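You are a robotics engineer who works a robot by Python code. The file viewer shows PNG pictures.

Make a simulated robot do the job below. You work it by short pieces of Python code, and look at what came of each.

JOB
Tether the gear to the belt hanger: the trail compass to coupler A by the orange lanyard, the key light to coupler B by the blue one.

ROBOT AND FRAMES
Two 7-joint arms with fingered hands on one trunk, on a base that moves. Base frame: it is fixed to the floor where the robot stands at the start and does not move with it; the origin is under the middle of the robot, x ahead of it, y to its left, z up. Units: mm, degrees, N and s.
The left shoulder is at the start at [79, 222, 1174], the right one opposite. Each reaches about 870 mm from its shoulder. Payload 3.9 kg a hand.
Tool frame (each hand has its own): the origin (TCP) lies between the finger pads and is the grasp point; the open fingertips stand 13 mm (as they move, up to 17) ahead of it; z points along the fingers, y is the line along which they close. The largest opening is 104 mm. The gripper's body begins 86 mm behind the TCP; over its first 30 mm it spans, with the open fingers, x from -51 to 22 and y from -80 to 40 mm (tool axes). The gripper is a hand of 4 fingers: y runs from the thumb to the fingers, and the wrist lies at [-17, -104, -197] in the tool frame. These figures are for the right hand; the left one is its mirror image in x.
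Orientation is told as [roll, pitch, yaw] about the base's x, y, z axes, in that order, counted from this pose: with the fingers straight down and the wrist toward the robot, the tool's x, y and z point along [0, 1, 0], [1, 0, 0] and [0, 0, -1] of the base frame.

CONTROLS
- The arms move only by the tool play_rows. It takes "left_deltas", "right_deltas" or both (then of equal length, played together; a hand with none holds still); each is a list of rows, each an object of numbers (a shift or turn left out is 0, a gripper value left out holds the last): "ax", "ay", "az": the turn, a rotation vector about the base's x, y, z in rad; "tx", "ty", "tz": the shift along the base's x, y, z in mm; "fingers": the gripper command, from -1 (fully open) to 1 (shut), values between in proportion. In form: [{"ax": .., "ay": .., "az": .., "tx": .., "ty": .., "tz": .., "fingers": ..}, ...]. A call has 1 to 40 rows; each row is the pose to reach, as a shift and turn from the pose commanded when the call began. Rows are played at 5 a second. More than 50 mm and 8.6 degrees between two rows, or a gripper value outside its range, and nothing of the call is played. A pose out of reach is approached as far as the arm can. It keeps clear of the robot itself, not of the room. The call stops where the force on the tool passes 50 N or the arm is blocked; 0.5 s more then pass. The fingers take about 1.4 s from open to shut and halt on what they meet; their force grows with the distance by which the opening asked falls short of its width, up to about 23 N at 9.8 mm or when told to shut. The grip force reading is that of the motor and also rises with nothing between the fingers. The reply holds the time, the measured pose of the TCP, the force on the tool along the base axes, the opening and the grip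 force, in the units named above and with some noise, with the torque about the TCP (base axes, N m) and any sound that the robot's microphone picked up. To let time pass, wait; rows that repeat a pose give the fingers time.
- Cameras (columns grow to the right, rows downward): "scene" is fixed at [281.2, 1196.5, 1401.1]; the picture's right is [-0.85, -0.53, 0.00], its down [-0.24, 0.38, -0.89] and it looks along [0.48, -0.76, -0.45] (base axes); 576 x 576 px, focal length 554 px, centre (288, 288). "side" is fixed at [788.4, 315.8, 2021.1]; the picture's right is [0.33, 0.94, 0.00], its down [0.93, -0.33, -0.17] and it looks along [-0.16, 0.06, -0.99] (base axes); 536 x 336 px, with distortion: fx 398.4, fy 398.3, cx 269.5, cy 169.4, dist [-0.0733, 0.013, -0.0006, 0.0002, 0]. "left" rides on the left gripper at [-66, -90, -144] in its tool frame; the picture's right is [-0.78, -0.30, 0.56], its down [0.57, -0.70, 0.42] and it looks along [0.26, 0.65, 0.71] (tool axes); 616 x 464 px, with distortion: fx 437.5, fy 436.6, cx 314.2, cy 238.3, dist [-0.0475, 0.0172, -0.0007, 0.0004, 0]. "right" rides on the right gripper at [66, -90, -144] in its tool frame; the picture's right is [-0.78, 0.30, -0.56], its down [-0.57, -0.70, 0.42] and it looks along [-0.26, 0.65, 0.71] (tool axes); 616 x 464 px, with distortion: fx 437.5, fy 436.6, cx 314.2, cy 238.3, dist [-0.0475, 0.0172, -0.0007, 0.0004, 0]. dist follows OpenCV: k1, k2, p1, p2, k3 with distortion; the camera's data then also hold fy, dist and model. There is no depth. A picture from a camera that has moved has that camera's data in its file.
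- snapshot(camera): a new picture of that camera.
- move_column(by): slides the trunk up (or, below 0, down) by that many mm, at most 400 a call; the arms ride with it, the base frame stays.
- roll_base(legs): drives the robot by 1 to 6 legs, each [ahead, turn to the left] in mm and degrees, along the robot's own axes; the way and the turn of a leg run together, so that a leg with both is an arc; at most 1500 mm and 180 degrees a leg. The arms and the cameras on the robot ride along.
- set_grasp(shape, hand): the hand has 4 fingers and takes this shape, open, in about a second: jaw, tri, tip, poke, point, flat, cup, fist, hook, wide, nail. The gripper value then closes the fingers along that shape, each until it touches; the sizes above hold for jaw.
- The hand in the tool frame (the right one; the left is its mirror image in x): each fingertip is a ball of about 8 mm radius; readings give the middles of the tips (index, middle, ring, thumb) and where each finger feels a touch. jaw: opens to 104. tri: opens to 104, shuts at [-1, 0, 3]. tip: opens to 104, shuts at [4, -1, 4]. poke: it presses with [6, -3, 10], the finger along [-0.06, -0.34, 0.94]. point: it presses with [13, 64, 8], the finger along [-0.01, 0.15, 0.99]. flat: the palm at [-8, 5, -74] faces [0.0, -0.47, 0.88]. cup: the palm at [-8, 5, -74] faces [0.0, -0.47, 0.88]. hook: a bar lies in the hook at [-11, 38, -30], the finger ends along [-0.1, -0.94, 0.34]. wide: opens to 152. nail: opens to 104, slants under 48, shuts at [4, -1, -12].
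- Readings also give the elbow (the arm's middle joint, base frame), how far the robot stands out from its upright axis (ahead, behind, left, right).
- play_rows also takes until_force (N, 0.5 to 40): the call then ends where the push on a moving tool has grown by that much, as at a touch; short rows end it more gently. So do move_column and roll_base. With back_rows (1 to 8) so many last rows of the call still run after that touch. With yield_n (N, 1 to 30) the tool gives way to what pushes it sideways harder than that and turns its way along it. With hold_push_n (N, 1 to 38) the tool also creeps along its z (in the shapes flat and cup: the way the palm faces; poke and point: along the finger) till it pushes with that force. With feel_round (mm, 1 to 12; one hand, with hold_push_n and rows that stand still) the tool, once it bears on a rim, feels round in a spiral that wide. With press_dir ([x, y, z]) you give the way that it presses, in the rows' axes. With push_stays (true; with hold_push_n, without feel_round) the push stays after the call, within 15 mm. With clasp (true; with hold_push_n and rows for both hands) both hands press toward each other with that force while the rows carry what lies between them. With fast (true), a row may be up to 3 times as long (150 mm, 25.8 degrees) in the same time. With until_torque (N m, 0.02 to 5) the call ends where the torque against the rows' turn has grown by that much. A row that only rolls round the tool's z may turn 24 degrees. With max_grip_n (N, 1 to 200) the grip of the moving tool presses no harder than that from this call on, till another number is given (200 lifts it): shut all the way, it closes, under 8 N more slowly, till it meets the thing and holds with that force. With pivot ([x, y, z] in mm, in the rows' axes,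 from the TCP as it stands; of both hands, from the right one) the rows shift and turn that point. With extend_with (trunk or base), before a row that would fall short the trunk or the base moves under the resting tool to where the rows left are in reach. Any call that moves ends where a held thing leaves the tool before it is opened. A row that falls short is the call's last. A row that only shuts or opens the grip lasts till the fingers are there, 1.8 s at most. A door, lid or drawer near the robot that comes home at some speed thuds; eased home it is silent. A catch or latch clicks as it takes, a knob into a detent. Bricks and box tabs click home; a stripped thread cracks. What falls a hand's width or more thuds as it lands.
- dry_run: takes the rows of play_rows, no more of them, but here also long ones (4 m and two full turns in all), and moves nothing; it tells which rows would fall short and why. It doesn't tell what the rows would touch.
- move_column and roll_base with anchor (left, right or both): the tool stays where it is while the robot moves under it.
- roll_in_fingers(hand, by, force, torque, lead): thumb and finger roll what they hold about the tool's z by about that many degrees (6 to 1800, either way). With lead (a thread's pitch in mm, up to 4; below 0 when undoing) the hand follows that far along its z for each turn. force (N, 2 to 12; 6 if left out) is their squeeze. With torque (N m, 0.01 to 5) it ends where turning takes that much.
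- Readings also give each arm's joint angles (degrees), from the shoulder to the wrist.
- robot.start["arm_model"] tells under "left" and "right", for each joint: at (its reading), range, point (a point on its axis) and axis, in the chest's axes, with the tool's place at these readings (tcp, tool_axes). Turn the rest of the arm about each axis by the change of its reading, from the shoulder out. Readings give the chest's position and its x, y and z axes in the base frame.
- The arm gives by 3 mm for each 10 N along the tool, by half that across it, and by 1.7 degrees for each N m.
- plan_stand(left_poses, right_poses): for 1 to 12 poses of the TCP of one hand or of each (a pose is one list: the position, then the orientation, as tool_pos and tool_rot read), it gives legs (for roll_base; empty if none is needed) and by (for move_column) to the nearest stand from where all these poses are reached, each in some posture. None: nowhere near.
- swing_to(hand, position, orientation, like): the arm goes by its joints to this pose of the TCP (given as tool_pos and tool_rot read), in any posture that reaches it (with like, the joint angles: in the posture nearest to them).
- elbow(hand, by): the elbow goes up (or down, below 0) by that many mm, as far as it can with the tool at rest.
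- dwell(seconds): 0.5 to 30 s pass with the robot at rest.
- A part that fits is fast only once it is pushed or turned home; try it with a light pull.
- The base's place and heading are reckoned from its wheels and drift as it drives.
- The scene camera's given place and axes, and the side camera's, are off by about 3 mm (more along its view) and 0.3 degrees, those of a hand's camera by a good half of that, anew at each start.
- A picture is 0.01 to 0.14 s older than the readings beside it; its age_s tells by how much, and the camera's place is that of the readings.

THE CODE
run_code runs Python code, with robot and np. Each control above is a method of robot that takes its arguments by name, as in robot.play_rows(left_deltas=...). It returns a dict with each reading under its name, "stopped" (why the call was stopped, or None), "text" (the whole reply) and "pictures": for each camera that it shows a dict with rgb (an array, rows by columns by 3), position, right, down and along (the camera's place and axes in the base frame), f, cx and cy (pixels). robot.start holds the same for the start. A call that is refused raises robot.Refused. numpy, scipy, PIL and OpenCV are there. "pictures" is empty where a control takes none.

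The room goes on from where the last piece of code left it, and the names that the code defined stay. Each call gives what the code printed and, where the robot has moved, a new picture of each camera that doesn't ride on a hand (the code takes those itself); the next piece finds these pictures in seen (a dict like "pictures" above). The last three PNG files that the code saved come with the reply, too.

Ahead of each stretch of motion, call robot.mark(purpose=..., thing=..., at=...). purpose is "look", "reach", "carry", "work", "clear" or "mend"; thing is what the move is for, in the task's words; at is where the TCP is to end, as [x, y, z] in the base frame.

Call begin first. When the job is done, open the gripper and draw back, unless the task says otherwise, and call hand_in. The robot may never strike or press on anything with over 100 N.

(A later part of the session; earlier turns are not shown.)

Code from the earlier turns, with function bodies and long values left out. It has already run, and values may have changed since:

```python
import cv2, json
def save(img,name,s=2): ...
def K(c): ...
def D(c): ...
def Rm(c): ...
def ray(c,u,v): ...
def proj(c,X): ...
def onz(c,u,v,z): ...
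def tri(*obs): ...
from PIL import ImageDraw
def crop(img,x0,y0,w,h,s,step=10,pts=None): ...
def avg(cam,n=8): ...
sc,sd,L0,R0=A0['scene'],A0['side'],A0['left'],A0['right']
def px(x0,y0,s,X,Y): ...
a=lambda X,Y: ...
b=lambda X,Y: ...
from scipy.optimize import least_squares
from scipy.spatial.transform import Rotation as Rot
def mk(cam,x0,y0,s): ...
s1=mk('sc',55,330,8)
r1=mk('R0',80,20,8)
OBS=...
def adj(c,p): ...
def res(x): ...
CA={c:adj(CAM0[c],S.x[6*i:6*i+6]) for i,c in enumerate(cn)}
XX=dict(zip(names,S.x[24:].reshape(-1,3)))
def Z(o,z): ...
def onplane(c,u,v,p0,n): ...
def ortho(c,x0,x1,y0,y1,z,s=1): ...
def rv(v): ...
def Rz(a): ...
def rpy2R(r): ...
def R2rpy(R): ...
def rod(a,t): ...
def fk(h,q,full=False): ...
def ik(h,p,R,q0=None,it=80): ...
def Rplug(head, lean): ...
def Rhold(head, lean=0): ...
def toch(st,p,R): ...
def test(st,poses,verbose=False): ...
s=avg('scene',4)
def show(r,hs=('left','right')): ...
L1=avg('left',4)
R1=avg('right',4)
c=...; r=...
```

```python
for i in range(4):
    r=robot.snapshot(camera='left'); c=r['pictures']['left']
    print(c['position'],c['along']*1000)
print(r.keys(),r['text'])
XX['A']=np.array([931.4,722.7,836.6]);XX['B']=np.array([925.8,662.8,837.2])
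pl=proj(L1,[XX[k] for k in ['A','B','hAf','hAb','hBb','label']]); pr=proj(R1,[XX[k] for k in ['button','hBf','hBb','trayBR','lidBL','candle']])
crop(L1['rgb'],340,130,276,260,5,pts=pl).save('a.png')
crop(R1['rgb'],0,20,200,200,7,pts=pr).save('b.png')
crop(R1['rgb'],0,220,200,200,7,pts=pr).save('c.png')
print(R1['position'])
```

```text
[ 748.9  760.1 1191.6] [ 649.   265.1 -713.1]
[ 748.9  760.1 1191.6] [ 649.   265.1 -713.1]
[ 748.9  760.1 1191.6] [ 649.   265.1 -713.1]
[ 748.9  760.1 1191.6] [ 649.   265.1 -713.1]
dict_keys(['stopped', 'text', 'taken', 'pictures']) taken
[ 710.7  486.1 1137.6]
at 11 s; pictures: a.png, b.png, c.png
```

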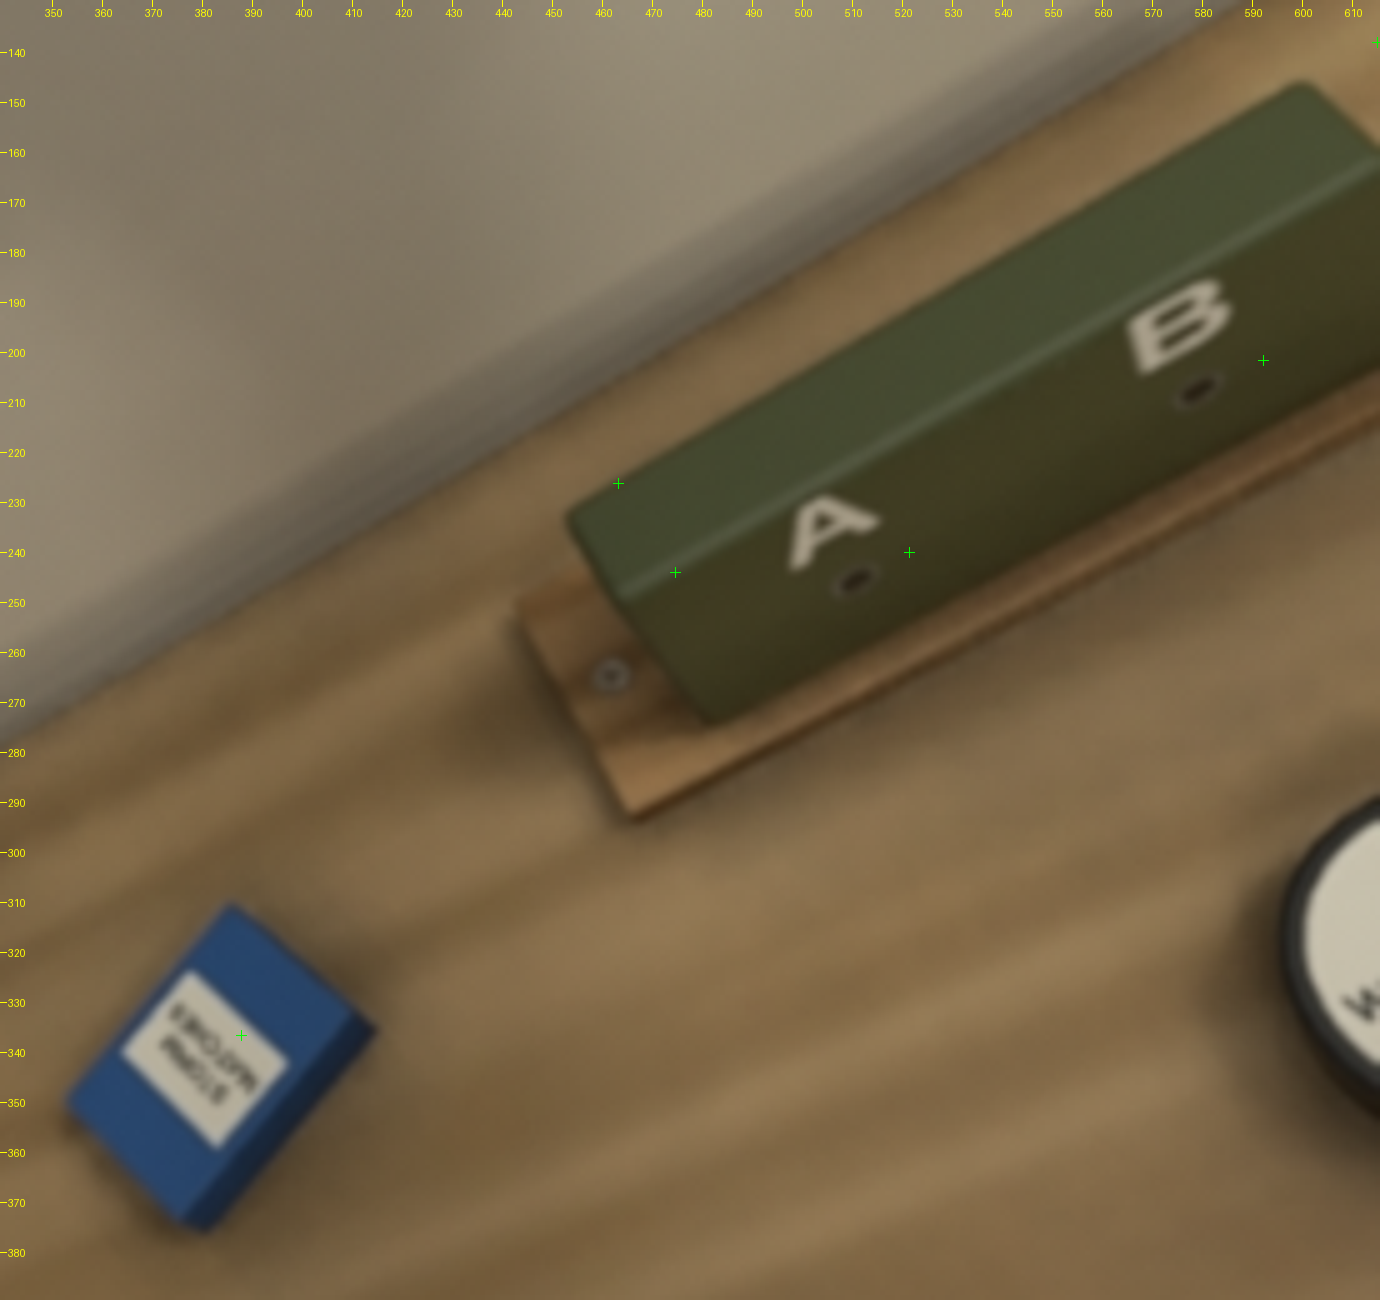

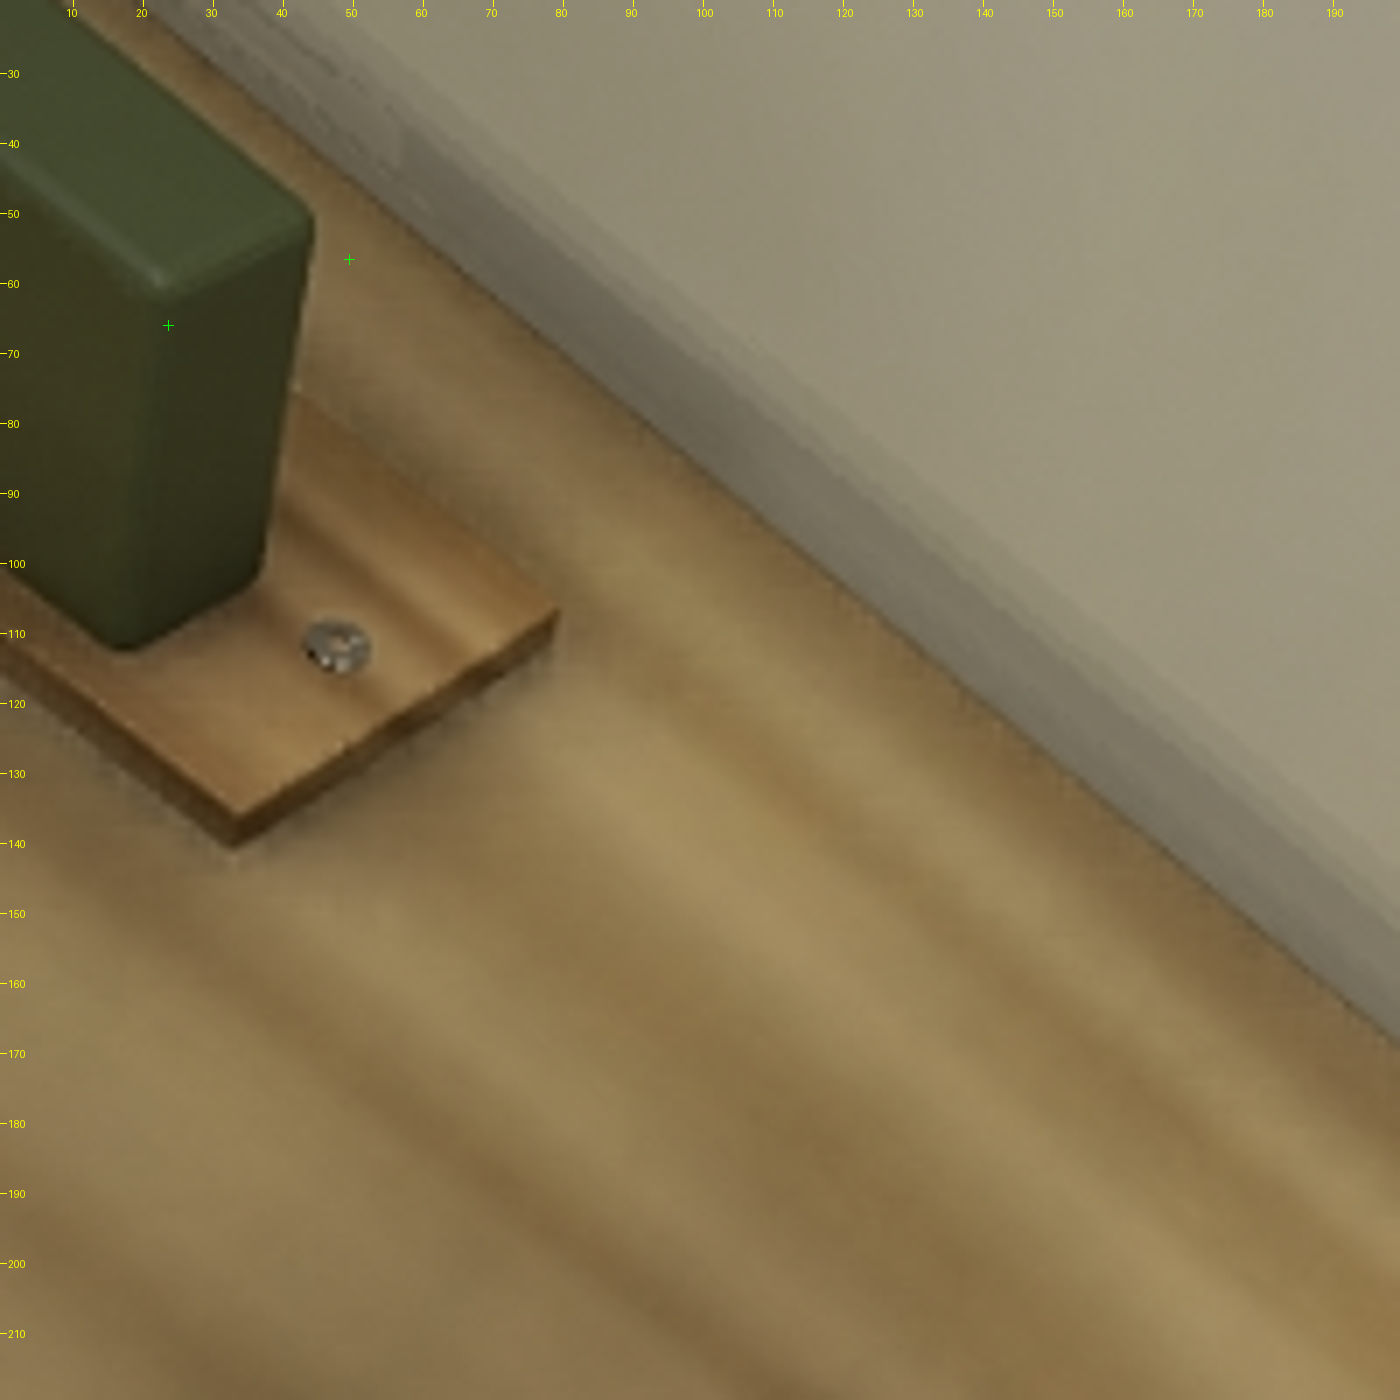

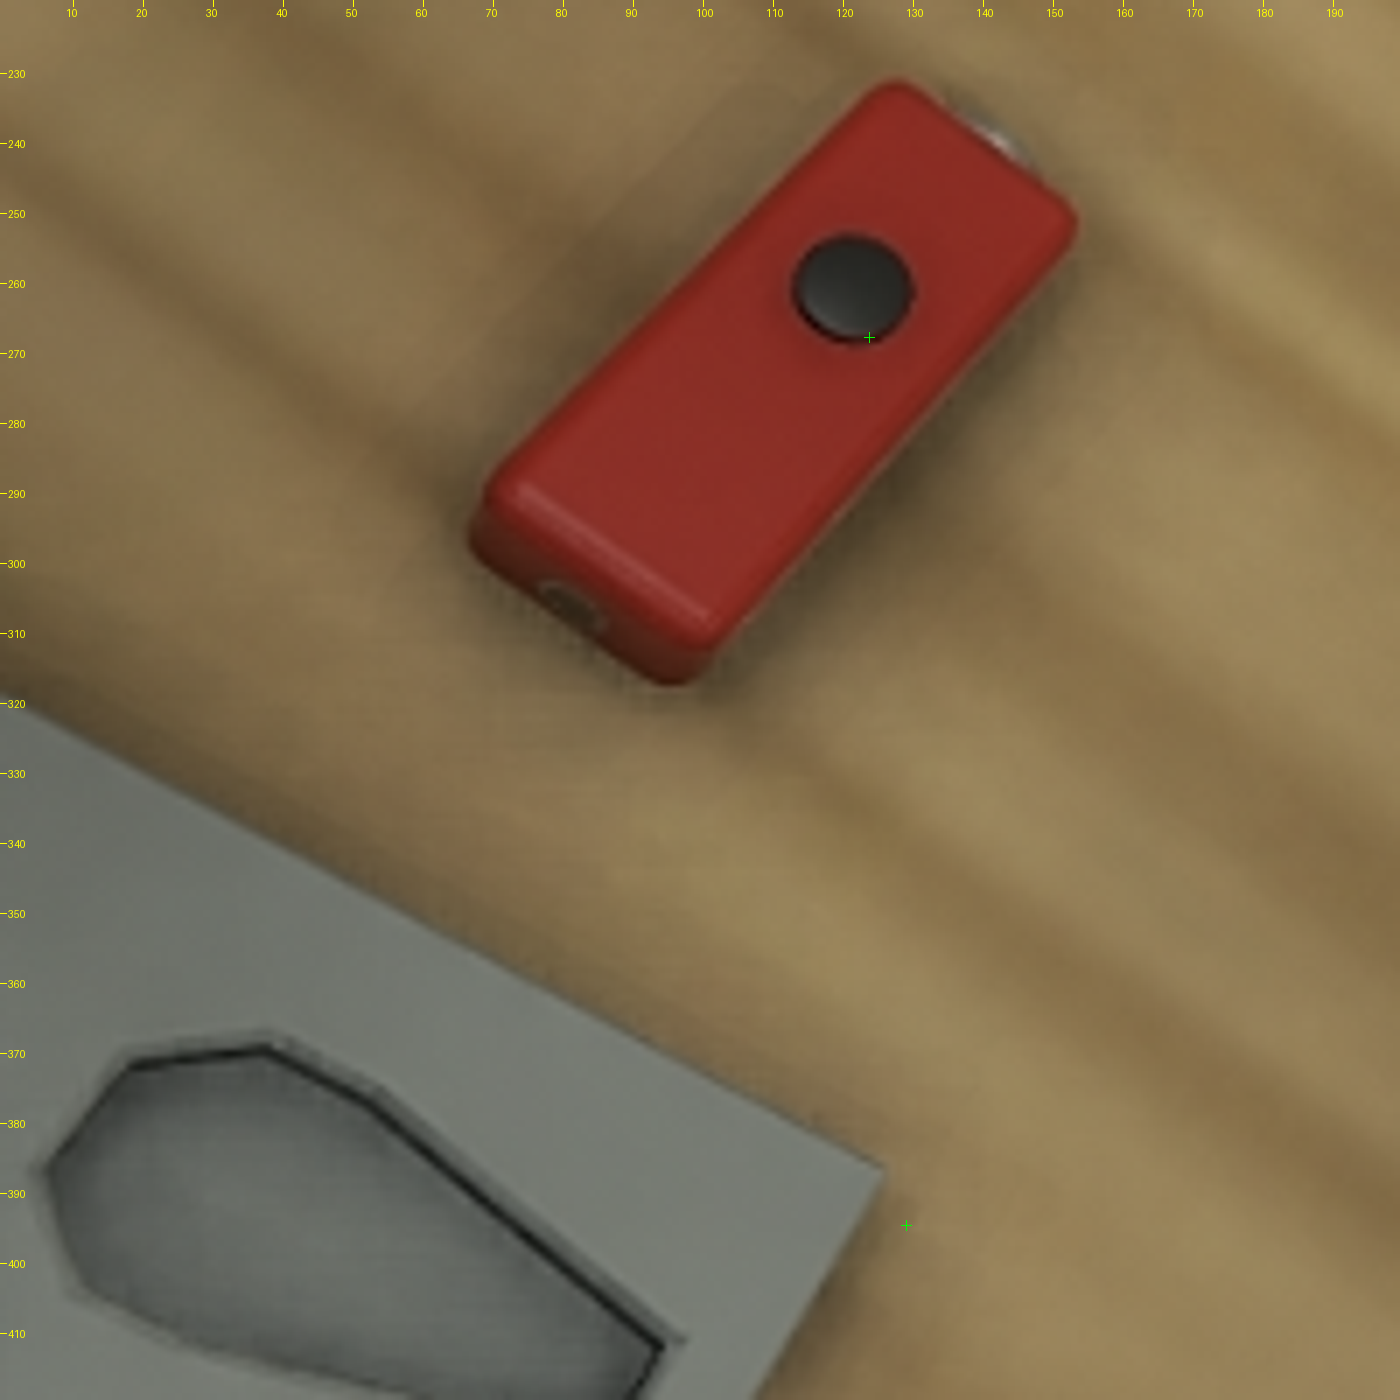

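```python
l3=mk('L1',340,130,5); r2=mk('R1',0,20,7); r3=mk('R1',0,220,7); r4=mk('R1',0,0,2.5)
OBS['A']=[s1(432,491),l3(855,580)]
OBS['B']=[s1(663,353),l3(1197,391)]
OBS['label'].append(l3(205,1059))
OBS['screwL']=[s1(204,666),l3(610,676)]
OBS['plateFL']=[s1(246,762),l3(633,817)]
OBS['plateFR']=[s1(879,353),r2(238,815)]
OBS['button'].append(r3(853,287))
OBS['trayBR'].append(r3(886,1168))
OBS['lidBL'].append(r4(1176,1018))
OBS['klsock']=[s1(1499,241),r3(572,606)]
for k in ['hAf','hAb','hBf','hBb']: OBS.pop(k,None)
CAMS={'sc':(sc,'sc',0),'sd':(sd,'sd',0),'L0':(L0,'left',0),'R0':(R0,'right',0),'L1':(L1,'left',1),'R1':(R1,'right',1)}
EQZ=[('lidFL','lidFR'),('lidFL','lidBL'),('lidFL','lidBR'),('lidFRb','lidFLb'),('A','B'),('plateFL','plateFR'),('rodL','rodR'),('trayBL','trayBR'),('trayBL','trayFL'),('blue1','blue2'),('blue1','or1'),('or1','or2')]
FIXZ={}
def adjc(c,p):
    c=dict(c);R=Rm(c).T; c['position']=c['position']+R@p[:3]; R2=R@rv(np.radians(p[3:]))
    c['right'],c['down'],c['along']=R2.T; return c
def movec(c,T):
    c=dict(c);R=Rz(T[2]);o=np.array([700,500,0.]); c['position']=R@(c['position']-o)+o+[T[0],T[1],0]
    for k in ['right','down','along']: c[k]=R@c[k]
    return c
def fproj(c,X):
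    Y=(np.atleast_2d(X)-c['position'])@Rm(c).T
    x=Y[:,0]/Y[:,2];y=Y[:,1]/Y[:,2];k=D(c);r2=x*x+y*y;f=1+k[0]*r2+k[1]*r2*r2
    xd=x*f+2*k[2]*x*y+k[3]*(r2+2*x*x);yd=y*f+k[2]*(r2+2*y*y)+2*k[3]*x*y
    return np.c_[c['f']*xd+c['cx'],c.get('fy',c['f'])*yd+c['cy']]
MS=['sc','sd','left','right'];SG={'sc':[2,2,4,.3,.3,.3],'sd':[2,2,5,.3,.3,.3],'left':[1.5,1.5,2.5,.2,.2,.2],'right':[1.5,1.5,2.5,.2,.2,.2]}
def BA(verbose=True):
    global CA,XX,MO,TW
    names=list(OBS);hc=[k for k in CAMS if CAMS[k][1] in('left','right')]
    by={k:[(j,u,v) for j,n in enumerate(names) for c,u,v in OBS[n] if c==k] for k in CAMS}
    by={k:np.array(v) for k,v in by.items() if v}
    n0=27+6*len(hc)
    def cams(x):
        o={}
        for k,(c,m,st) in CAMS.items():
            i=MS.index(m);p=x[6*i:6*i+6].copy()
            if k in hc: j=27+6*hc.index(k);p=p+x[j:j+6]
            c=adjc(c,p); o[k]=movec(c,x[24:27]) if st==0 else c
        return o
    def res(x):
        cs=cams(x);X=x[n0:].reshape(-1,3);r=[]
        for k,v in by.items(): r.append(((fproj(cs[k],X[v[:,0].astype(int)])-v[:,1:])/0.4).ravel())
        for i,m in enumerate(MS): r.append(x[6*i:6*i+6]/SG[m])
        r.append(x[24:27]/[20,20,2]); r.append((x[27:n0].reshape(-1,6)/[.25,.25,.25,.04,.04,.04]).ravel())
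        Z=lambda n:X[names.index(n),2]
        r.append([(Z(p)-Z(q))/0.3 for p,q in EQZ]); r.append([(Z(p)-z)/s for p,(z,s) in FIXZ.items()])
        return np.concatenate(r)
    X0=np.array([XX[n] if n in XX else tri(*[(CAMS[c][0],u,v) for c,u,v in OBS[n]])[0] for n in names])
    S=least_squares(res,np.r_[np.zeros(n0),X0.ravel()],loss='soft_l1',max_nfev=40)
    CA=cams(S.x);XX=dict(zip(names,S.x[n0:].reshape(-1,3)));MO={m:S.x[6*i:6*i+6] for i,m in enumerate(MS)};TW=S.x[24:27]
    with np.printoptions(precision=2):
        print(MO,TW,S.cost)
    for n in names:
        e=[np.round(fproj(CA[c],XX[n])[0]-[u,v],1).tolist() for c,u,v in OBS[n]]
        if verbose is True or (verbose and n in verbose) or np.abs(e).max()>1: print(n,XX[n],e)
def fixcam(c,m):
    c=adjc(c,MO[m]); return movec(c,TW) if m in('sc','sd') else c
BA()
```

```text
{'sc': array([ 0.28,  0.14, -3.37, -0.13,  0.1 ,  0.18]), 'sd': array([ 0.16,  0.07,  1.22, -0.02,  0.45,  0.01]), 'left': array([ 0.92, -0.6 , -1.54,  0.06,  0.03,  0.02]), 'right': array([-0.55, -0.75,  0.43, -0.11,  0.04, -0.19])} [3.51 3.93 0.43] 15.371338020388903
compass [837.7 692.3 819.7] [[0.0, 0.0], [0.1, 0.0]]
button [864.8 502.6 820.2] [[0.1, -0.1], [-0.1, 0.4], [-0.1, -0.0]]
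smallc [757.8  76.  812.9] [[-0.1, -0.2], [0.0, -0.1], [-0.1, -0.1], [-0.1, 0.2]]
candle [838.4 192.  813.7] [[-0.0, 0.1], [0.1, -0.1], [0.0, -0.1]]
whistle [718.6 168.6 812.7] [[-0.1, -0.0], [0.2, -0.2], [0.1, -0.0]]
spool [683.4 259.3 815.9] [[-0.0, 0.0], [0.1, -0.2], [0.0, -0.0]]
hex [650.5 371.2 814.5] [[0.1, 0.1], [0.1, -0.3], [-0.0, -0.2]]
lidFL [815.4 133.1 817.8] [[-0.1, 0.2], [-0.6, 0.2], [-0.0, 0.1]]
lidFR [802.5 -38.5 817.8] [[0.0, -0.2], [0.2, 0.4], [0.1, 0.2], [0.1, 0.1]]
lidBL [937.8 124.1 817.7] [[0.3, -0.0], [-0.3, -0.0], [-0.4, 0.0], [0.1, -0.0]]
lidBR [925.2 -48.8 817.8] [[-0.4, -0.1], [-0.2, -0.3]]
lidFRb [802.2 -38.3 801.3] [[-0.3, 0.0], [0.0, -0.1], [-0.2, 0.1]]
lidFLb [815.4 133.  801.2] [[-0.1, -0.5], [0.0, 0.1]]
rodL [796.7 888.3 812.6] [[-0.0, -0.1], [-0.0, -0.1]]
rodR [786.1 819.3 812.6] [[-0.0, 0.0], [-0.1, 0.0]]
label [932.8 877.2 814.1] [[0.2, 0.1], [0.1, -0.2], [-0.1, -0.1]]
trayBL [789.6 608.5 808. ] [[0.1, 0.0], [0.2, 0.2]]
trayBR [793.2 449.2 808. ] [[0.0, -0.0], [-0.2, 0.1], [-0.0, -0.0]]
trayFL [681.4 606.  808. ] [[-0.0, -0.0], [0.0, -0.1]]
blue1 [626.2 261.  807.7] [[0.1, -0.0], [-0.0, -0.0]]
blue2 [557.  251.3 807.7] [[-0.1, -0.1], [0.0, 0.0]]
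or1 [721.5   2.4 807.7] [[0.6, 0.4], [0.0, 0.1], [0.1, -0.1]]
or2 [685.2 -56.7 807.8] [[0.3, 0.2], [0.4, 0.1], [0.1, 0.0]]
A [932.  730.3 836.9] [[-0.0, -0.2], [-0.0, 0.1]]
B [927.2 670.8 837. ] [[-0.3, 0.2], [0.1, -0.0]]
screwL [957.  773.6 809.6] [[0.0, 0.0], [-0.0, -0.0]]
plateFL [932.2 784.9 805.2] [[-0.3, -0.7], [0.1, 0.2]]
plateFR [920.6 614.8 805.3] [[0.1, 0.5], [0.1, -0.0]]
klsock [824.6 505.5 809.2] [[0.2, 0.1], [0.0, -0.1]]
at 11 s; pictures: none, as the robot has not moved
```

```python
from scipy.spatial.transform import Slerp, RotationSpline
from scipy.interpolate import CubicSpline, PchipInterpolator
ZT=801.2
LAST={}
def upd(r):
    global LAST
    if 'left_tool_pos' in r: LAST=r
    return r
def pose(h,r=None):
    r=r or LAST; return np.array(r[h+'_tool_pos'],float),rpy2R(r[h+'_tool_rot'])
def dense(h,wps,vmm=36,vdeg=7):
    p0,R0_=pose(h); ps=[p0]+[np.array(w[0],float) for w in wps]; Rs=[R0_]+[w[1] for w in wps]
    seg=[max(np.linalg.norm(ps[i+1]-ps[i])/vmm,np.degrees(Rot.from_matrix(Rs[i+1]@Rs[i].T).magnitude())/vdeg,0.05) for i in range(len(wps))]
    s=np.r_[0,np.cumsum(seg)]
    P=PchipInterpolator(s,np.array(ps)); Q=Slerp(s,Rot.from_matrix(np.array(Rs)))
    return s,P,Q,p0,R0_
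def ease(n,ramp=2.5):
    w=np.minimum(1,np.minimum(np.arange(n)+.7,np.arange(n)[::-1]+.7)/ramp); return np.cumsum(w)/w.sum()
def mkrows(h,wps,n=None,f=None,vmm=36,vdeg=7,fspan=(0,1),f0=None):
    s,P,Q,p0,R0_=dense(h,wps,vmm,vdeg)
    m=n or int(np.ceil(s[-1]+1.5))
    while True:
        t=np.clip(ease(m)*s[-1],0,s[-1]); pp=P(t)-p0; rr=(Q(t)*Rot.from_matrix(R0_).inv())
        dp=np.linalg.norm(np.diff(np.r_[[np.zeros(3)],pp],axis=0),axis=1).max()
        ra=Rot.concatenate([Rot.identity(),rr]); dr=np.degrees((ra[1:]*ra[:-1].inv()).magnitude()).max()
        if (dp<48 and dr<8.3) or n: break
        m+=1
    rows=[]
    for i in range(m):
        v=rr[i].as_rotvec(); row=dict(tx=float(pp[i,0]),ty=float(pp[i,1]),tz=float(pp[i,2]),ax=float(v[0]),ay=float(v[1]),az=float(v[2]))
        if f is not None:
            a=(i+1)/m
            if a>=fspan[0]: row['fingers']=float(f if f0 is None else f0+(f-f0)*min(1,(a-fspan[0])/(fspan[1]-fspan[0])))
        rows.append(row)
    return rows
def both(lw,rw,lk={},rk={}):
    n=max(len(mkrows('left',lw,**lk)),len(mkrows('right',rw,**rk)))
    return dict(left_deltas=mkrows('left',lw,n=n,**lk),right_deltas=mkrows('right',rw,n=n,**rk))
def play(**k):
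    r=upd(robot.play_rows(**k)); show(r,[h for h in('left','right') if h+'_deltas' in k]); return r
def dry(**k):
    r=robot.dry_run(**k); print({a:len(b) for a,b in k.items()},r['text']); return r
def shot(m,n=3):
    c=avg(m,n); return c
PIN=np.array([4.,-1,4])
LEAN=35
def tcp_for(pinch,R,off=None): return np.array(pinch,float)-R@(PIN if off is None else off)
robot.mark(purpose='reach',thing='orange lanyard',at=[720,3,858])
r=upd(robot.move_column(by=120)); show(r)
L2=shot('left');R2=shot('right')
Rg=Rplug(-30.5,LEAN)
rows=mkrows('right',[(tcp_for([735,60,935],Rg),Rplug(-40,LEAN-4)),(tcp_for([721.5,2.4,858],Rg),Rg)],f=0.4,f0=-1,fspan=(0.2,0.9))
dry(right_deltas=rows)
save(np.hstack([L2['rgb'],R2['rgb']]),'a.png',1.4)
```

```text
t 12.6 stopped None base [303.9, 567.9, -0.2] chest [308.8, 570.0, 1292.0]
left [838.5, 825.8, 1167.7] [0.0, -0.1, -0.1] F [-0.3, -0.1, 0.5] M [-0.02, 0.01, 0.01] gap 103.6 g 0.1 
   tips [[-12.4, 59.0, 3.0], [11.1, 60.4, 3.4], [34.5, 60.6, -0.3], [0.1, -59.9, 0.6]] q [26.0, 33.8, -3.0, 129.3, 31.3, -110.8, 30.0]
right [801.7, 419.1, 1112.9] [-0.1, 0.1, 0.0] F [0.5, -0.7, 0.4] M [0.01, 0.0, 0.02] gap 98.0 g 0.2 
   tips [[12.4, 58.1, 3.3], [-11.4, -4.2, -46.0], [-30.5, -6.3, -53.8], [0.3, -59.8, 1.0]] q [19.1, 4.2, -17.4, 131.7, -4.5, -113.4, 21.0]
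{'right_deltas': 16} every row is in reach
right fingertips at the last pose, as now bent (base frame): [[745.0, 57.0, 855.0], [706.0, 9.0, 908.0], [713.0, 0.0, 926.0], [693.0, -49.0, 863.0]]
at 13 s; pictures: scene, side, a.png
```

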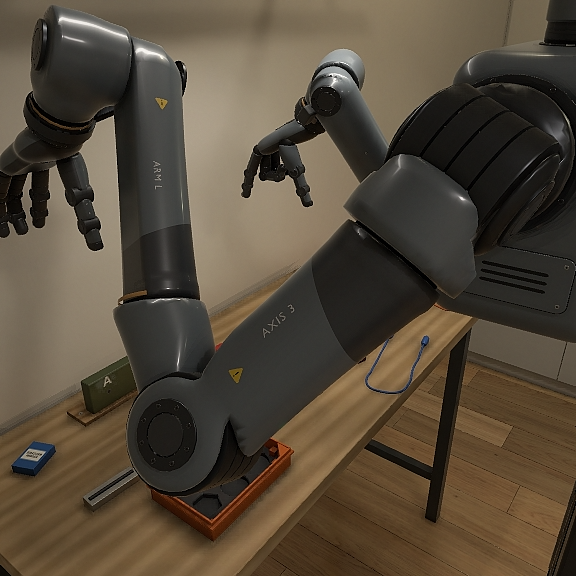

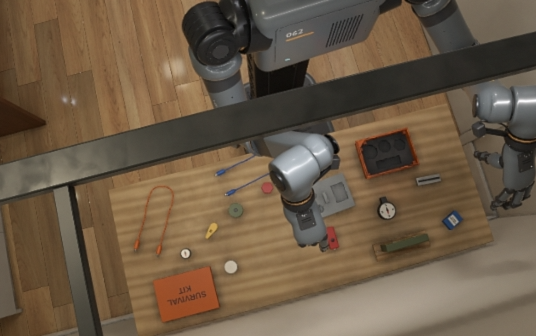

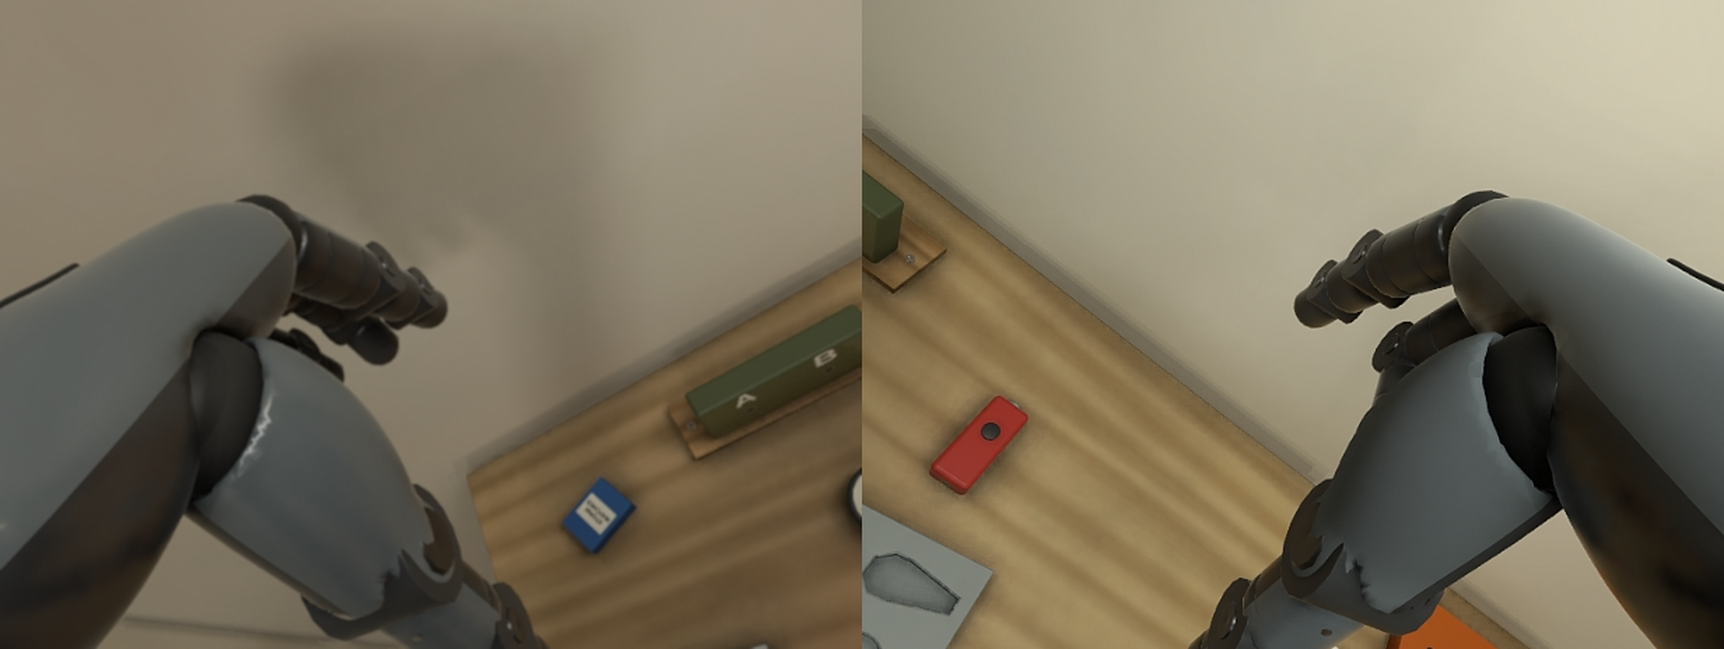

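```python
r=play(right_deltas=rows)
R3=shot('right')
c=fixcam(R3,'right')
p,R=pose('right'); tips=np.array(r['right_fingertips'])
pts=fproj(c,[XX['or1'],XX['or2'],XX['smallc'],XX['lidFL'],XX['lidFR'],XX['candle'],XX['whistle'],p+R@tips[0],p+R@tips[3]])
print(pts,(R@tips.T).T+p)
crop(R3['rgb'],0,0,616,464,2,step=20,pts=pts).save('a.png')
crop(R3['rgb'],130,240,200,150,7,pts=pts).save('b.png')
```

```text
t 16.3 stopped None base [303.9, 567.9, -0.2] chest [308.6, 569.9, 1292.0]
right [722.5, 3.0, 864.8] [-35.3, 0.1, 59.5] F [0.3, -1.2, 0.3] M [-0.01, -0.02, -0.03] gap 32.2 g 0.0 
   tips [[9.1, 21.1, 3.7], [-11.0, -3.4, -46.0], [-30.5, -6.3, -53.8], [0.4, -23.7, 1.7]] q [-17.8, 31.0, 32.2, 96.6, 75.5, -66.2, -106.5]
  >> right joints allow a turn about the tool's z of: [90.0, -250.0]
[[198.6 321.4]
 [109.  474.5]
 [268.3 197.5]
 [326.  149. ]
 [289.7 404.4]
 [339.8  94.5]
 [253.4  14.1]
 [304.3 281.8]
 [287.8 383.3]] [[728.6  23.9 856.5]
 [705.6   9.1 908.7]
 [714.    0.8 926.3]
 [711.  -17.8 863.2]]
at 16 s; pictures: scene, side, a.png, b.png
```

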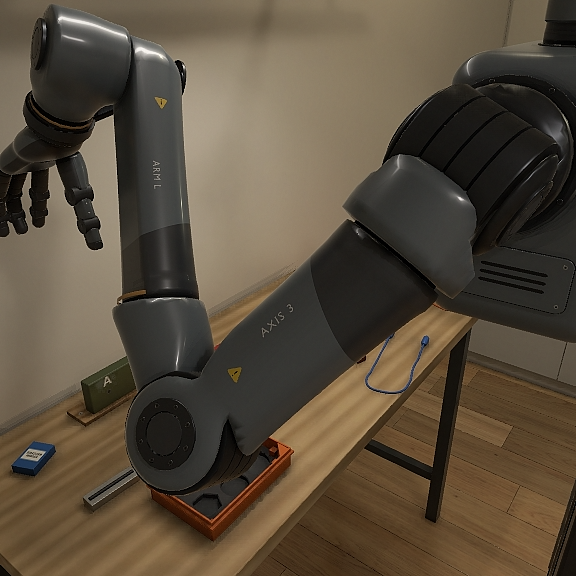

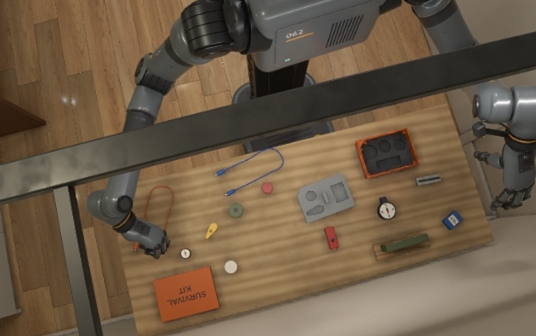

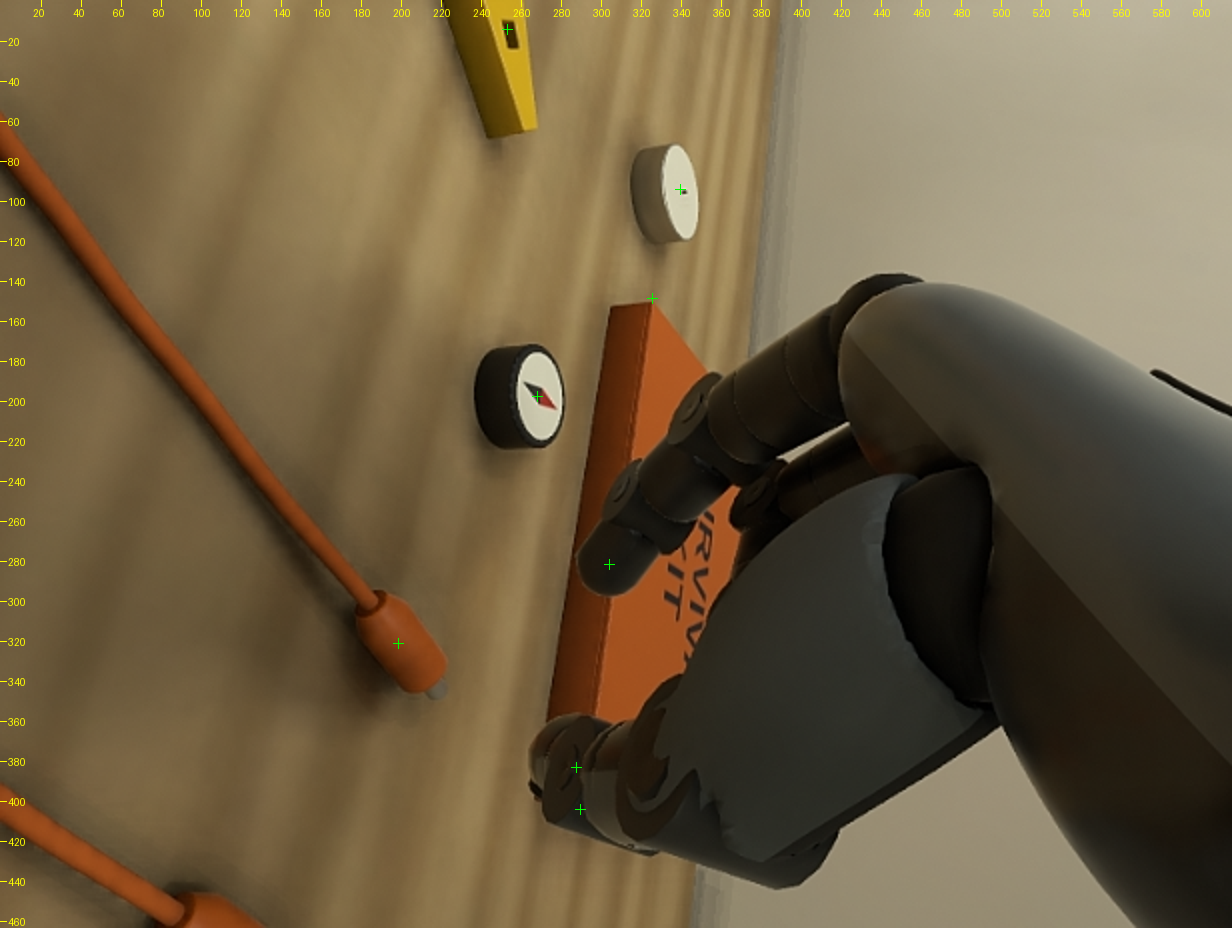

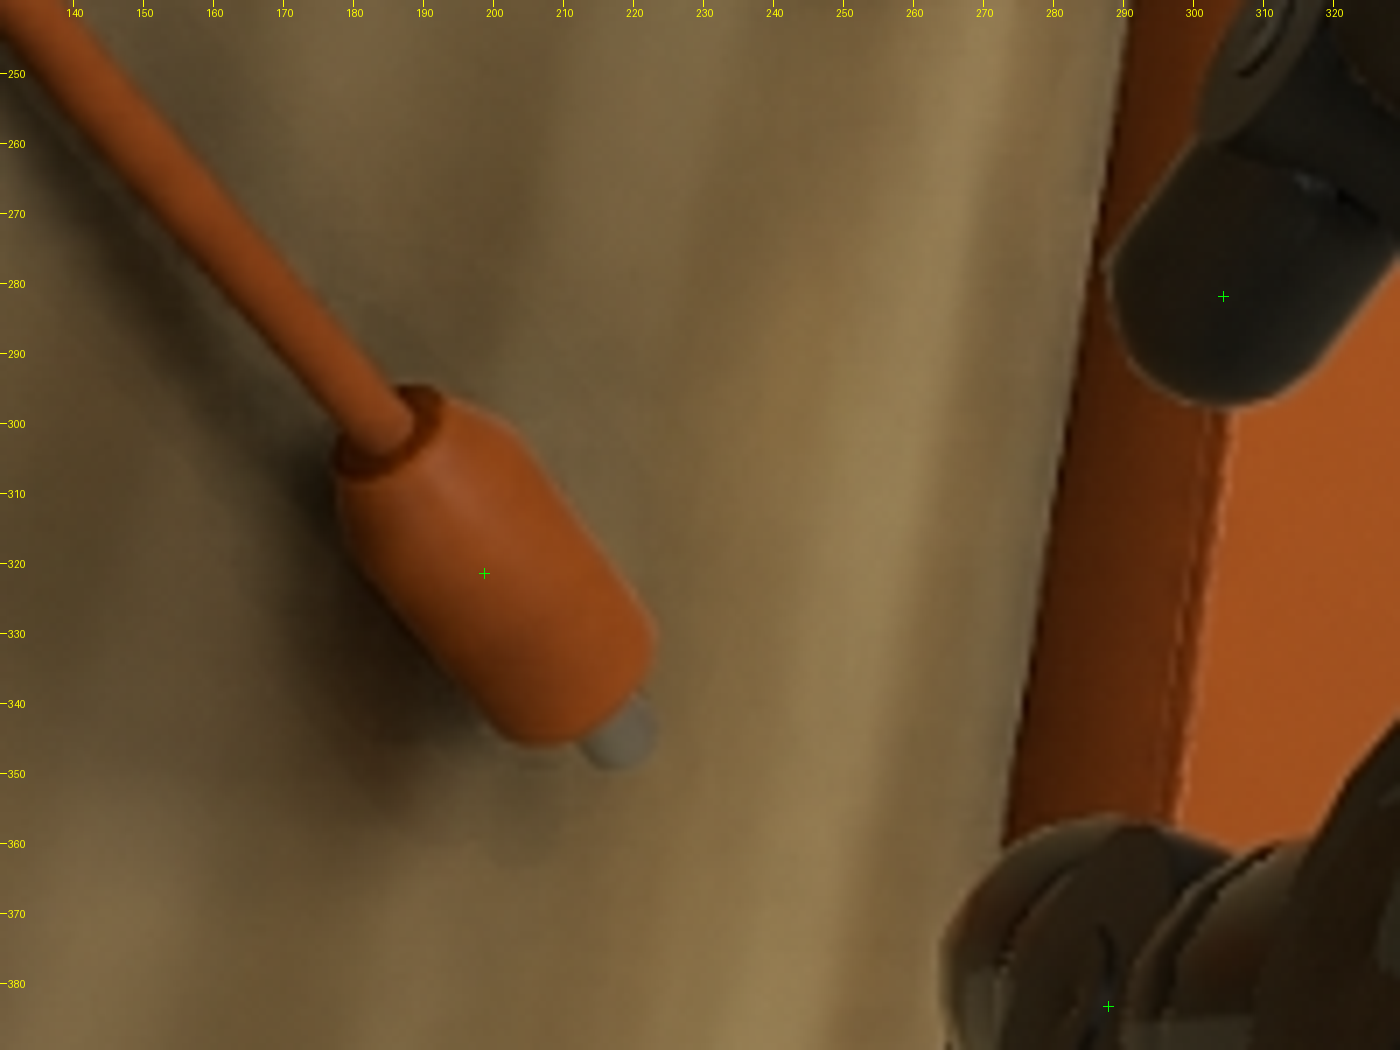

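```python
from scipy.ndimage import map_coordinates
CAMS['R3']=(R3,'right',1)
r5=mk('R3',0,0,2); r6=mk('R3',130,240,7)
OBS['smallc'].append(r5(540,396)); OBS['lidFL'].append(r5(653,302)); OBS['whistle'].append(r5(510,34)); OBS['candle'].append(r5(680,192))
OBS['or1rear']=[r6(388,433),r1(487,722)]
BA(['or1rear','smallc','lidFL','or1'])
def basis(d):
    d=d/np.linalg.norm(d);a=np.cross(d,[0,0,1.] if abs(d[2])<.9 else [1.,0,0]);a/=np.linalg.norm(a);return d,a,np.cross(d,a)
G=dict(rr=4.0,rb=6.5,lt=6.,L=26.,rp=2.4,lp=10.)
def plugpts(front,d,g=None,part='body'):
    g=g or G;d,a,b=basis(np.array(d,float));th=np.linspace(0,2*np.pi,48,endpoint=False);C=np.outer(np.cos(th),a)+np.outer(np.sin(th),b)
    if part=='body': rings=[(-g['L'],g['rr']),(-g['L']+g['lt'],g['rb']),(-.7,g['rb']),(0,g['rb']-.7)]
    else: rings=[(0,g['rp']),(g['lp']-1.2,g['rp']),(g['lp'],g['rp']-1.0)]
    return np.concatenate([front+s*d+r*C for s,r in rings])
def outline(c,front,d,g=None,part='body'):
    return cv2.convexHull(fproj(c,plugpts(front,d,g,part)).astype('f4'))[:,0]
def drawpoly(im,poly,x0,y0,s,col=(0,255,0)):
    d=ImageDraw.Draw(im);q=[((x-int(x0)+.5)*s,(y-int(y0)+.5)*s) for x,y in poly];d.line(q+[q[0]],fill=col);return im
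def hd(a,e=0): return np.array([np.cos(np.radians(a))*np.cos(np.radians(e)),np.sin(np.radians(a))*np.cos(np.radians(e)),np.sin(np.radians(e))])
def sdist(poly,pts): return np.array([cv2.pointPolygonTest(poly.astype('f4').reshape(-1,1,2),(float(x),float(y)),True) for x,y in pts])
e3=[r6(*p)[1:] for p in [(335,470),(338,515),(365,575),(425,650),(490,725),(535,746),(575,737),(630,700),(654,640),(640,600),(580,515),(515,428),(470,405),(420,385)]]
p3=[r6(*p)[1:] for p in [(590,755),(618,770),(648,757),(658,728),(645,700)]]
e0=[r1(*p)[1:] for p in [(478,692),(520,665),(560,657),(620,652),(680,650),(703,665),(717,705),(706,743),(640,758),(570,768),(530,764),(495,748)]]
p0=[r1(*p)[1:] for p in [(725,673),(748,674),(765,697),(750,722),(728,727)]]
def f(x):
    g=dict(rr=x[5],rb=x[6],lt=x[7],L=x[8],rp=x[9],lp=x[10]);fr=x[:3];d=hd(x[3],x[4])
    return np.r_[sdist(outline(CA['R3'],fr,d,g),e3),sdist(outline(CA['R3'],fr,d,g,'pin'),p3),sdist(outline(CA['R0'],fr,d,g),e0),sdist(outline(CA['R0'],fr,d,g,'pin'),p0),x[4]/2,(x[2]-x[6]-ZT)/1.0,
      fproj(CA['R3'],fr-d*g['L'])[0]-r6(388,433)[1:]]
S=least_squares(f,[733,-4,807.7,-30.5,0,4,6.5,6,26,2.4,10],diff_step=None,x_scale=1,jac=lambda x:np.array([(f(x+.05*e)-f(x-.05*e))/.1 for e in np.eye(len(x))]).T)
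with np.printoptions(precision=2): print(S.x,np.abs(S.fun).max())
x=S.x;G=dict(rr=x[5],rb=x[6],lt=x[7],L=x[8],rp=x[9],lp=x[10]);FR=x[:3];DD=hd(x[3],x[4])
im=crop(R3['rgb'],160,280,90,90,10)
for pt in['body','pin']: drawpoly(im,outline(CA['R3'],FR,DD,part=pt),160,280,10)
im.save('a.png')
```

```text
{'sc': array([ 0.29, -0.02, -2.99, -0.15,  0.07,  0.15]), 'sd': array([ 0.2 ,  0.08,  1.65, -0.02,  0.46, -0.03]), 'left': array([ 0.8 , -0.84, -0.72,  0.04,  0.03, -0.01]), 'right': array([-0.59, -0.9 , -0.2 , -0.05,  0.04, -0.16])} [3.98 3.9  0.41] 17.298126245541972
smallc [758.2  76.6 813.4] [[-0.0, -0.2], [0.0, -0.2], [-0.2, -0.1], [-0.2, 0.2], [0.0, 0.1]]
lidFL [816.3 133.2 817.6] [[-0.1, 0.2], [-0.7, 0.4], [0.2, -0.0], [0.1, -0.2]]
or1 [722.2   3.  807.8] [[0.5, 0.4], [0.1, 0.1], [0.1, -0.1]]
or1rear [708.7  10.3 808.6] [[-0.1, 0.0], [0.0, -0.2]]
[732.59  -3.25 807.34 -31.61   0.05   3.82   6.48   5.91  26.19   2.76
   9.09] 0.9196429657468213
at 16 s; pictures: a.png
```

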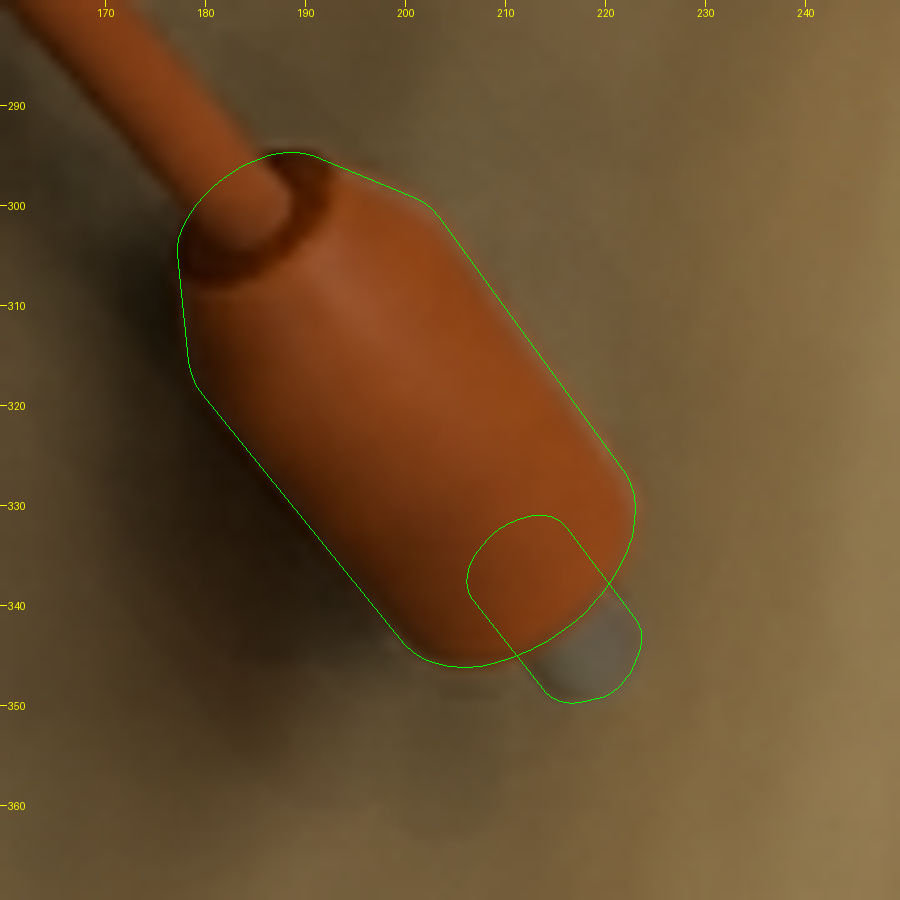

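```python
G=dict(rr=3.9,rb=6.5,lt=6.,L=26.,rp=2.7,lp=9.5)
PIN=np.array([4.25,-0.75,3.1])
def gframe(u,lean):
    u=np.array(u,float);u/=np.linalg.norm(u);d=np.array([-np.cos(np.radians(lean)),0,np.sin(np.radians(lean))]);d-=u*(d@u);d/=np.linalg.norm(d)
    return np.array([d,u,np.cross(d,u)]).T
GF=gframe([7.7,27.5,1.4],32)
def Rp(head,pitch=0,roll=0,gf=None): return Rz(head)@rv([0,-np.radians(pitch),0])@rv([np.radians(roll),0,0])@(GF if gf is None else gf).T
Rg=Rp(-31.6);pc=FR-13*DD
print(pc,R2rpy(Rg))
robot.mark(purpose='reach',thing='orange lanyard',at=tcp_for([pc[0],pc[1],809.3],Rg).round(1).tolist())
rows=mkrows('right',[(tcp_for([pc[0],pc[1],832],Rg),Rg),(tcp_for([pc[0],pc[1],815],Rg),Rg)],vmm=14,vdeg=5,f=0.56,f0=0.4,fspan=(0,0.5))
r=play(right_deltas=rows)
p,R=pose('right');tips=np.array(r['right_fingertips']);print(p+R@PIN,(R@tips.T).T+p)
R4=shot('right');c=fixcam(R4,'right')
im=crop(R4['rgb'],220,250,140,150,8,pts=fproj(c,[p+R@tips[0],p+R@tips[3]]))
for pt in['body','pin']: drawpoly(im,outline(c,FR,DD,part=pt),220,250,8)
im.save('a.png')
```

```text
[721.5   3.6 807.3] [-32.  -10.8  46.7]
t 18.0 stopped None base [303.9, 567.9, -0.2] chest [308.6, 569.8, 1291.9]
right [722.6, 2.2, 818.2] [-31.4, -11.1, 46.8] F [-0.8, -0.1, -0.2] M [0.03, -0.01, -0.01] gap 23.9 g 0.1 
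   tips [[7.6, 17.7, 4.8], [-11.0, -3.4, -46.0], [-30.5, -6.3, -53.8], [-0.4, -18.8, 3.6]] q [-15.1, 25.1, 34.8, 88.3, 79.2, -60.4, -104.8]
  >> right joints allow a turn about the tool's z of: [80.0, -290.0]
[721.3   3.7 813.3] [[732.6  18.7 813.7]
 [703.8   3.4 861.7]
 [708.8  -9.6 877.6]
 [712.  -12.4 811.8]]
at 18 s; pictures: scene, side, a.png
```

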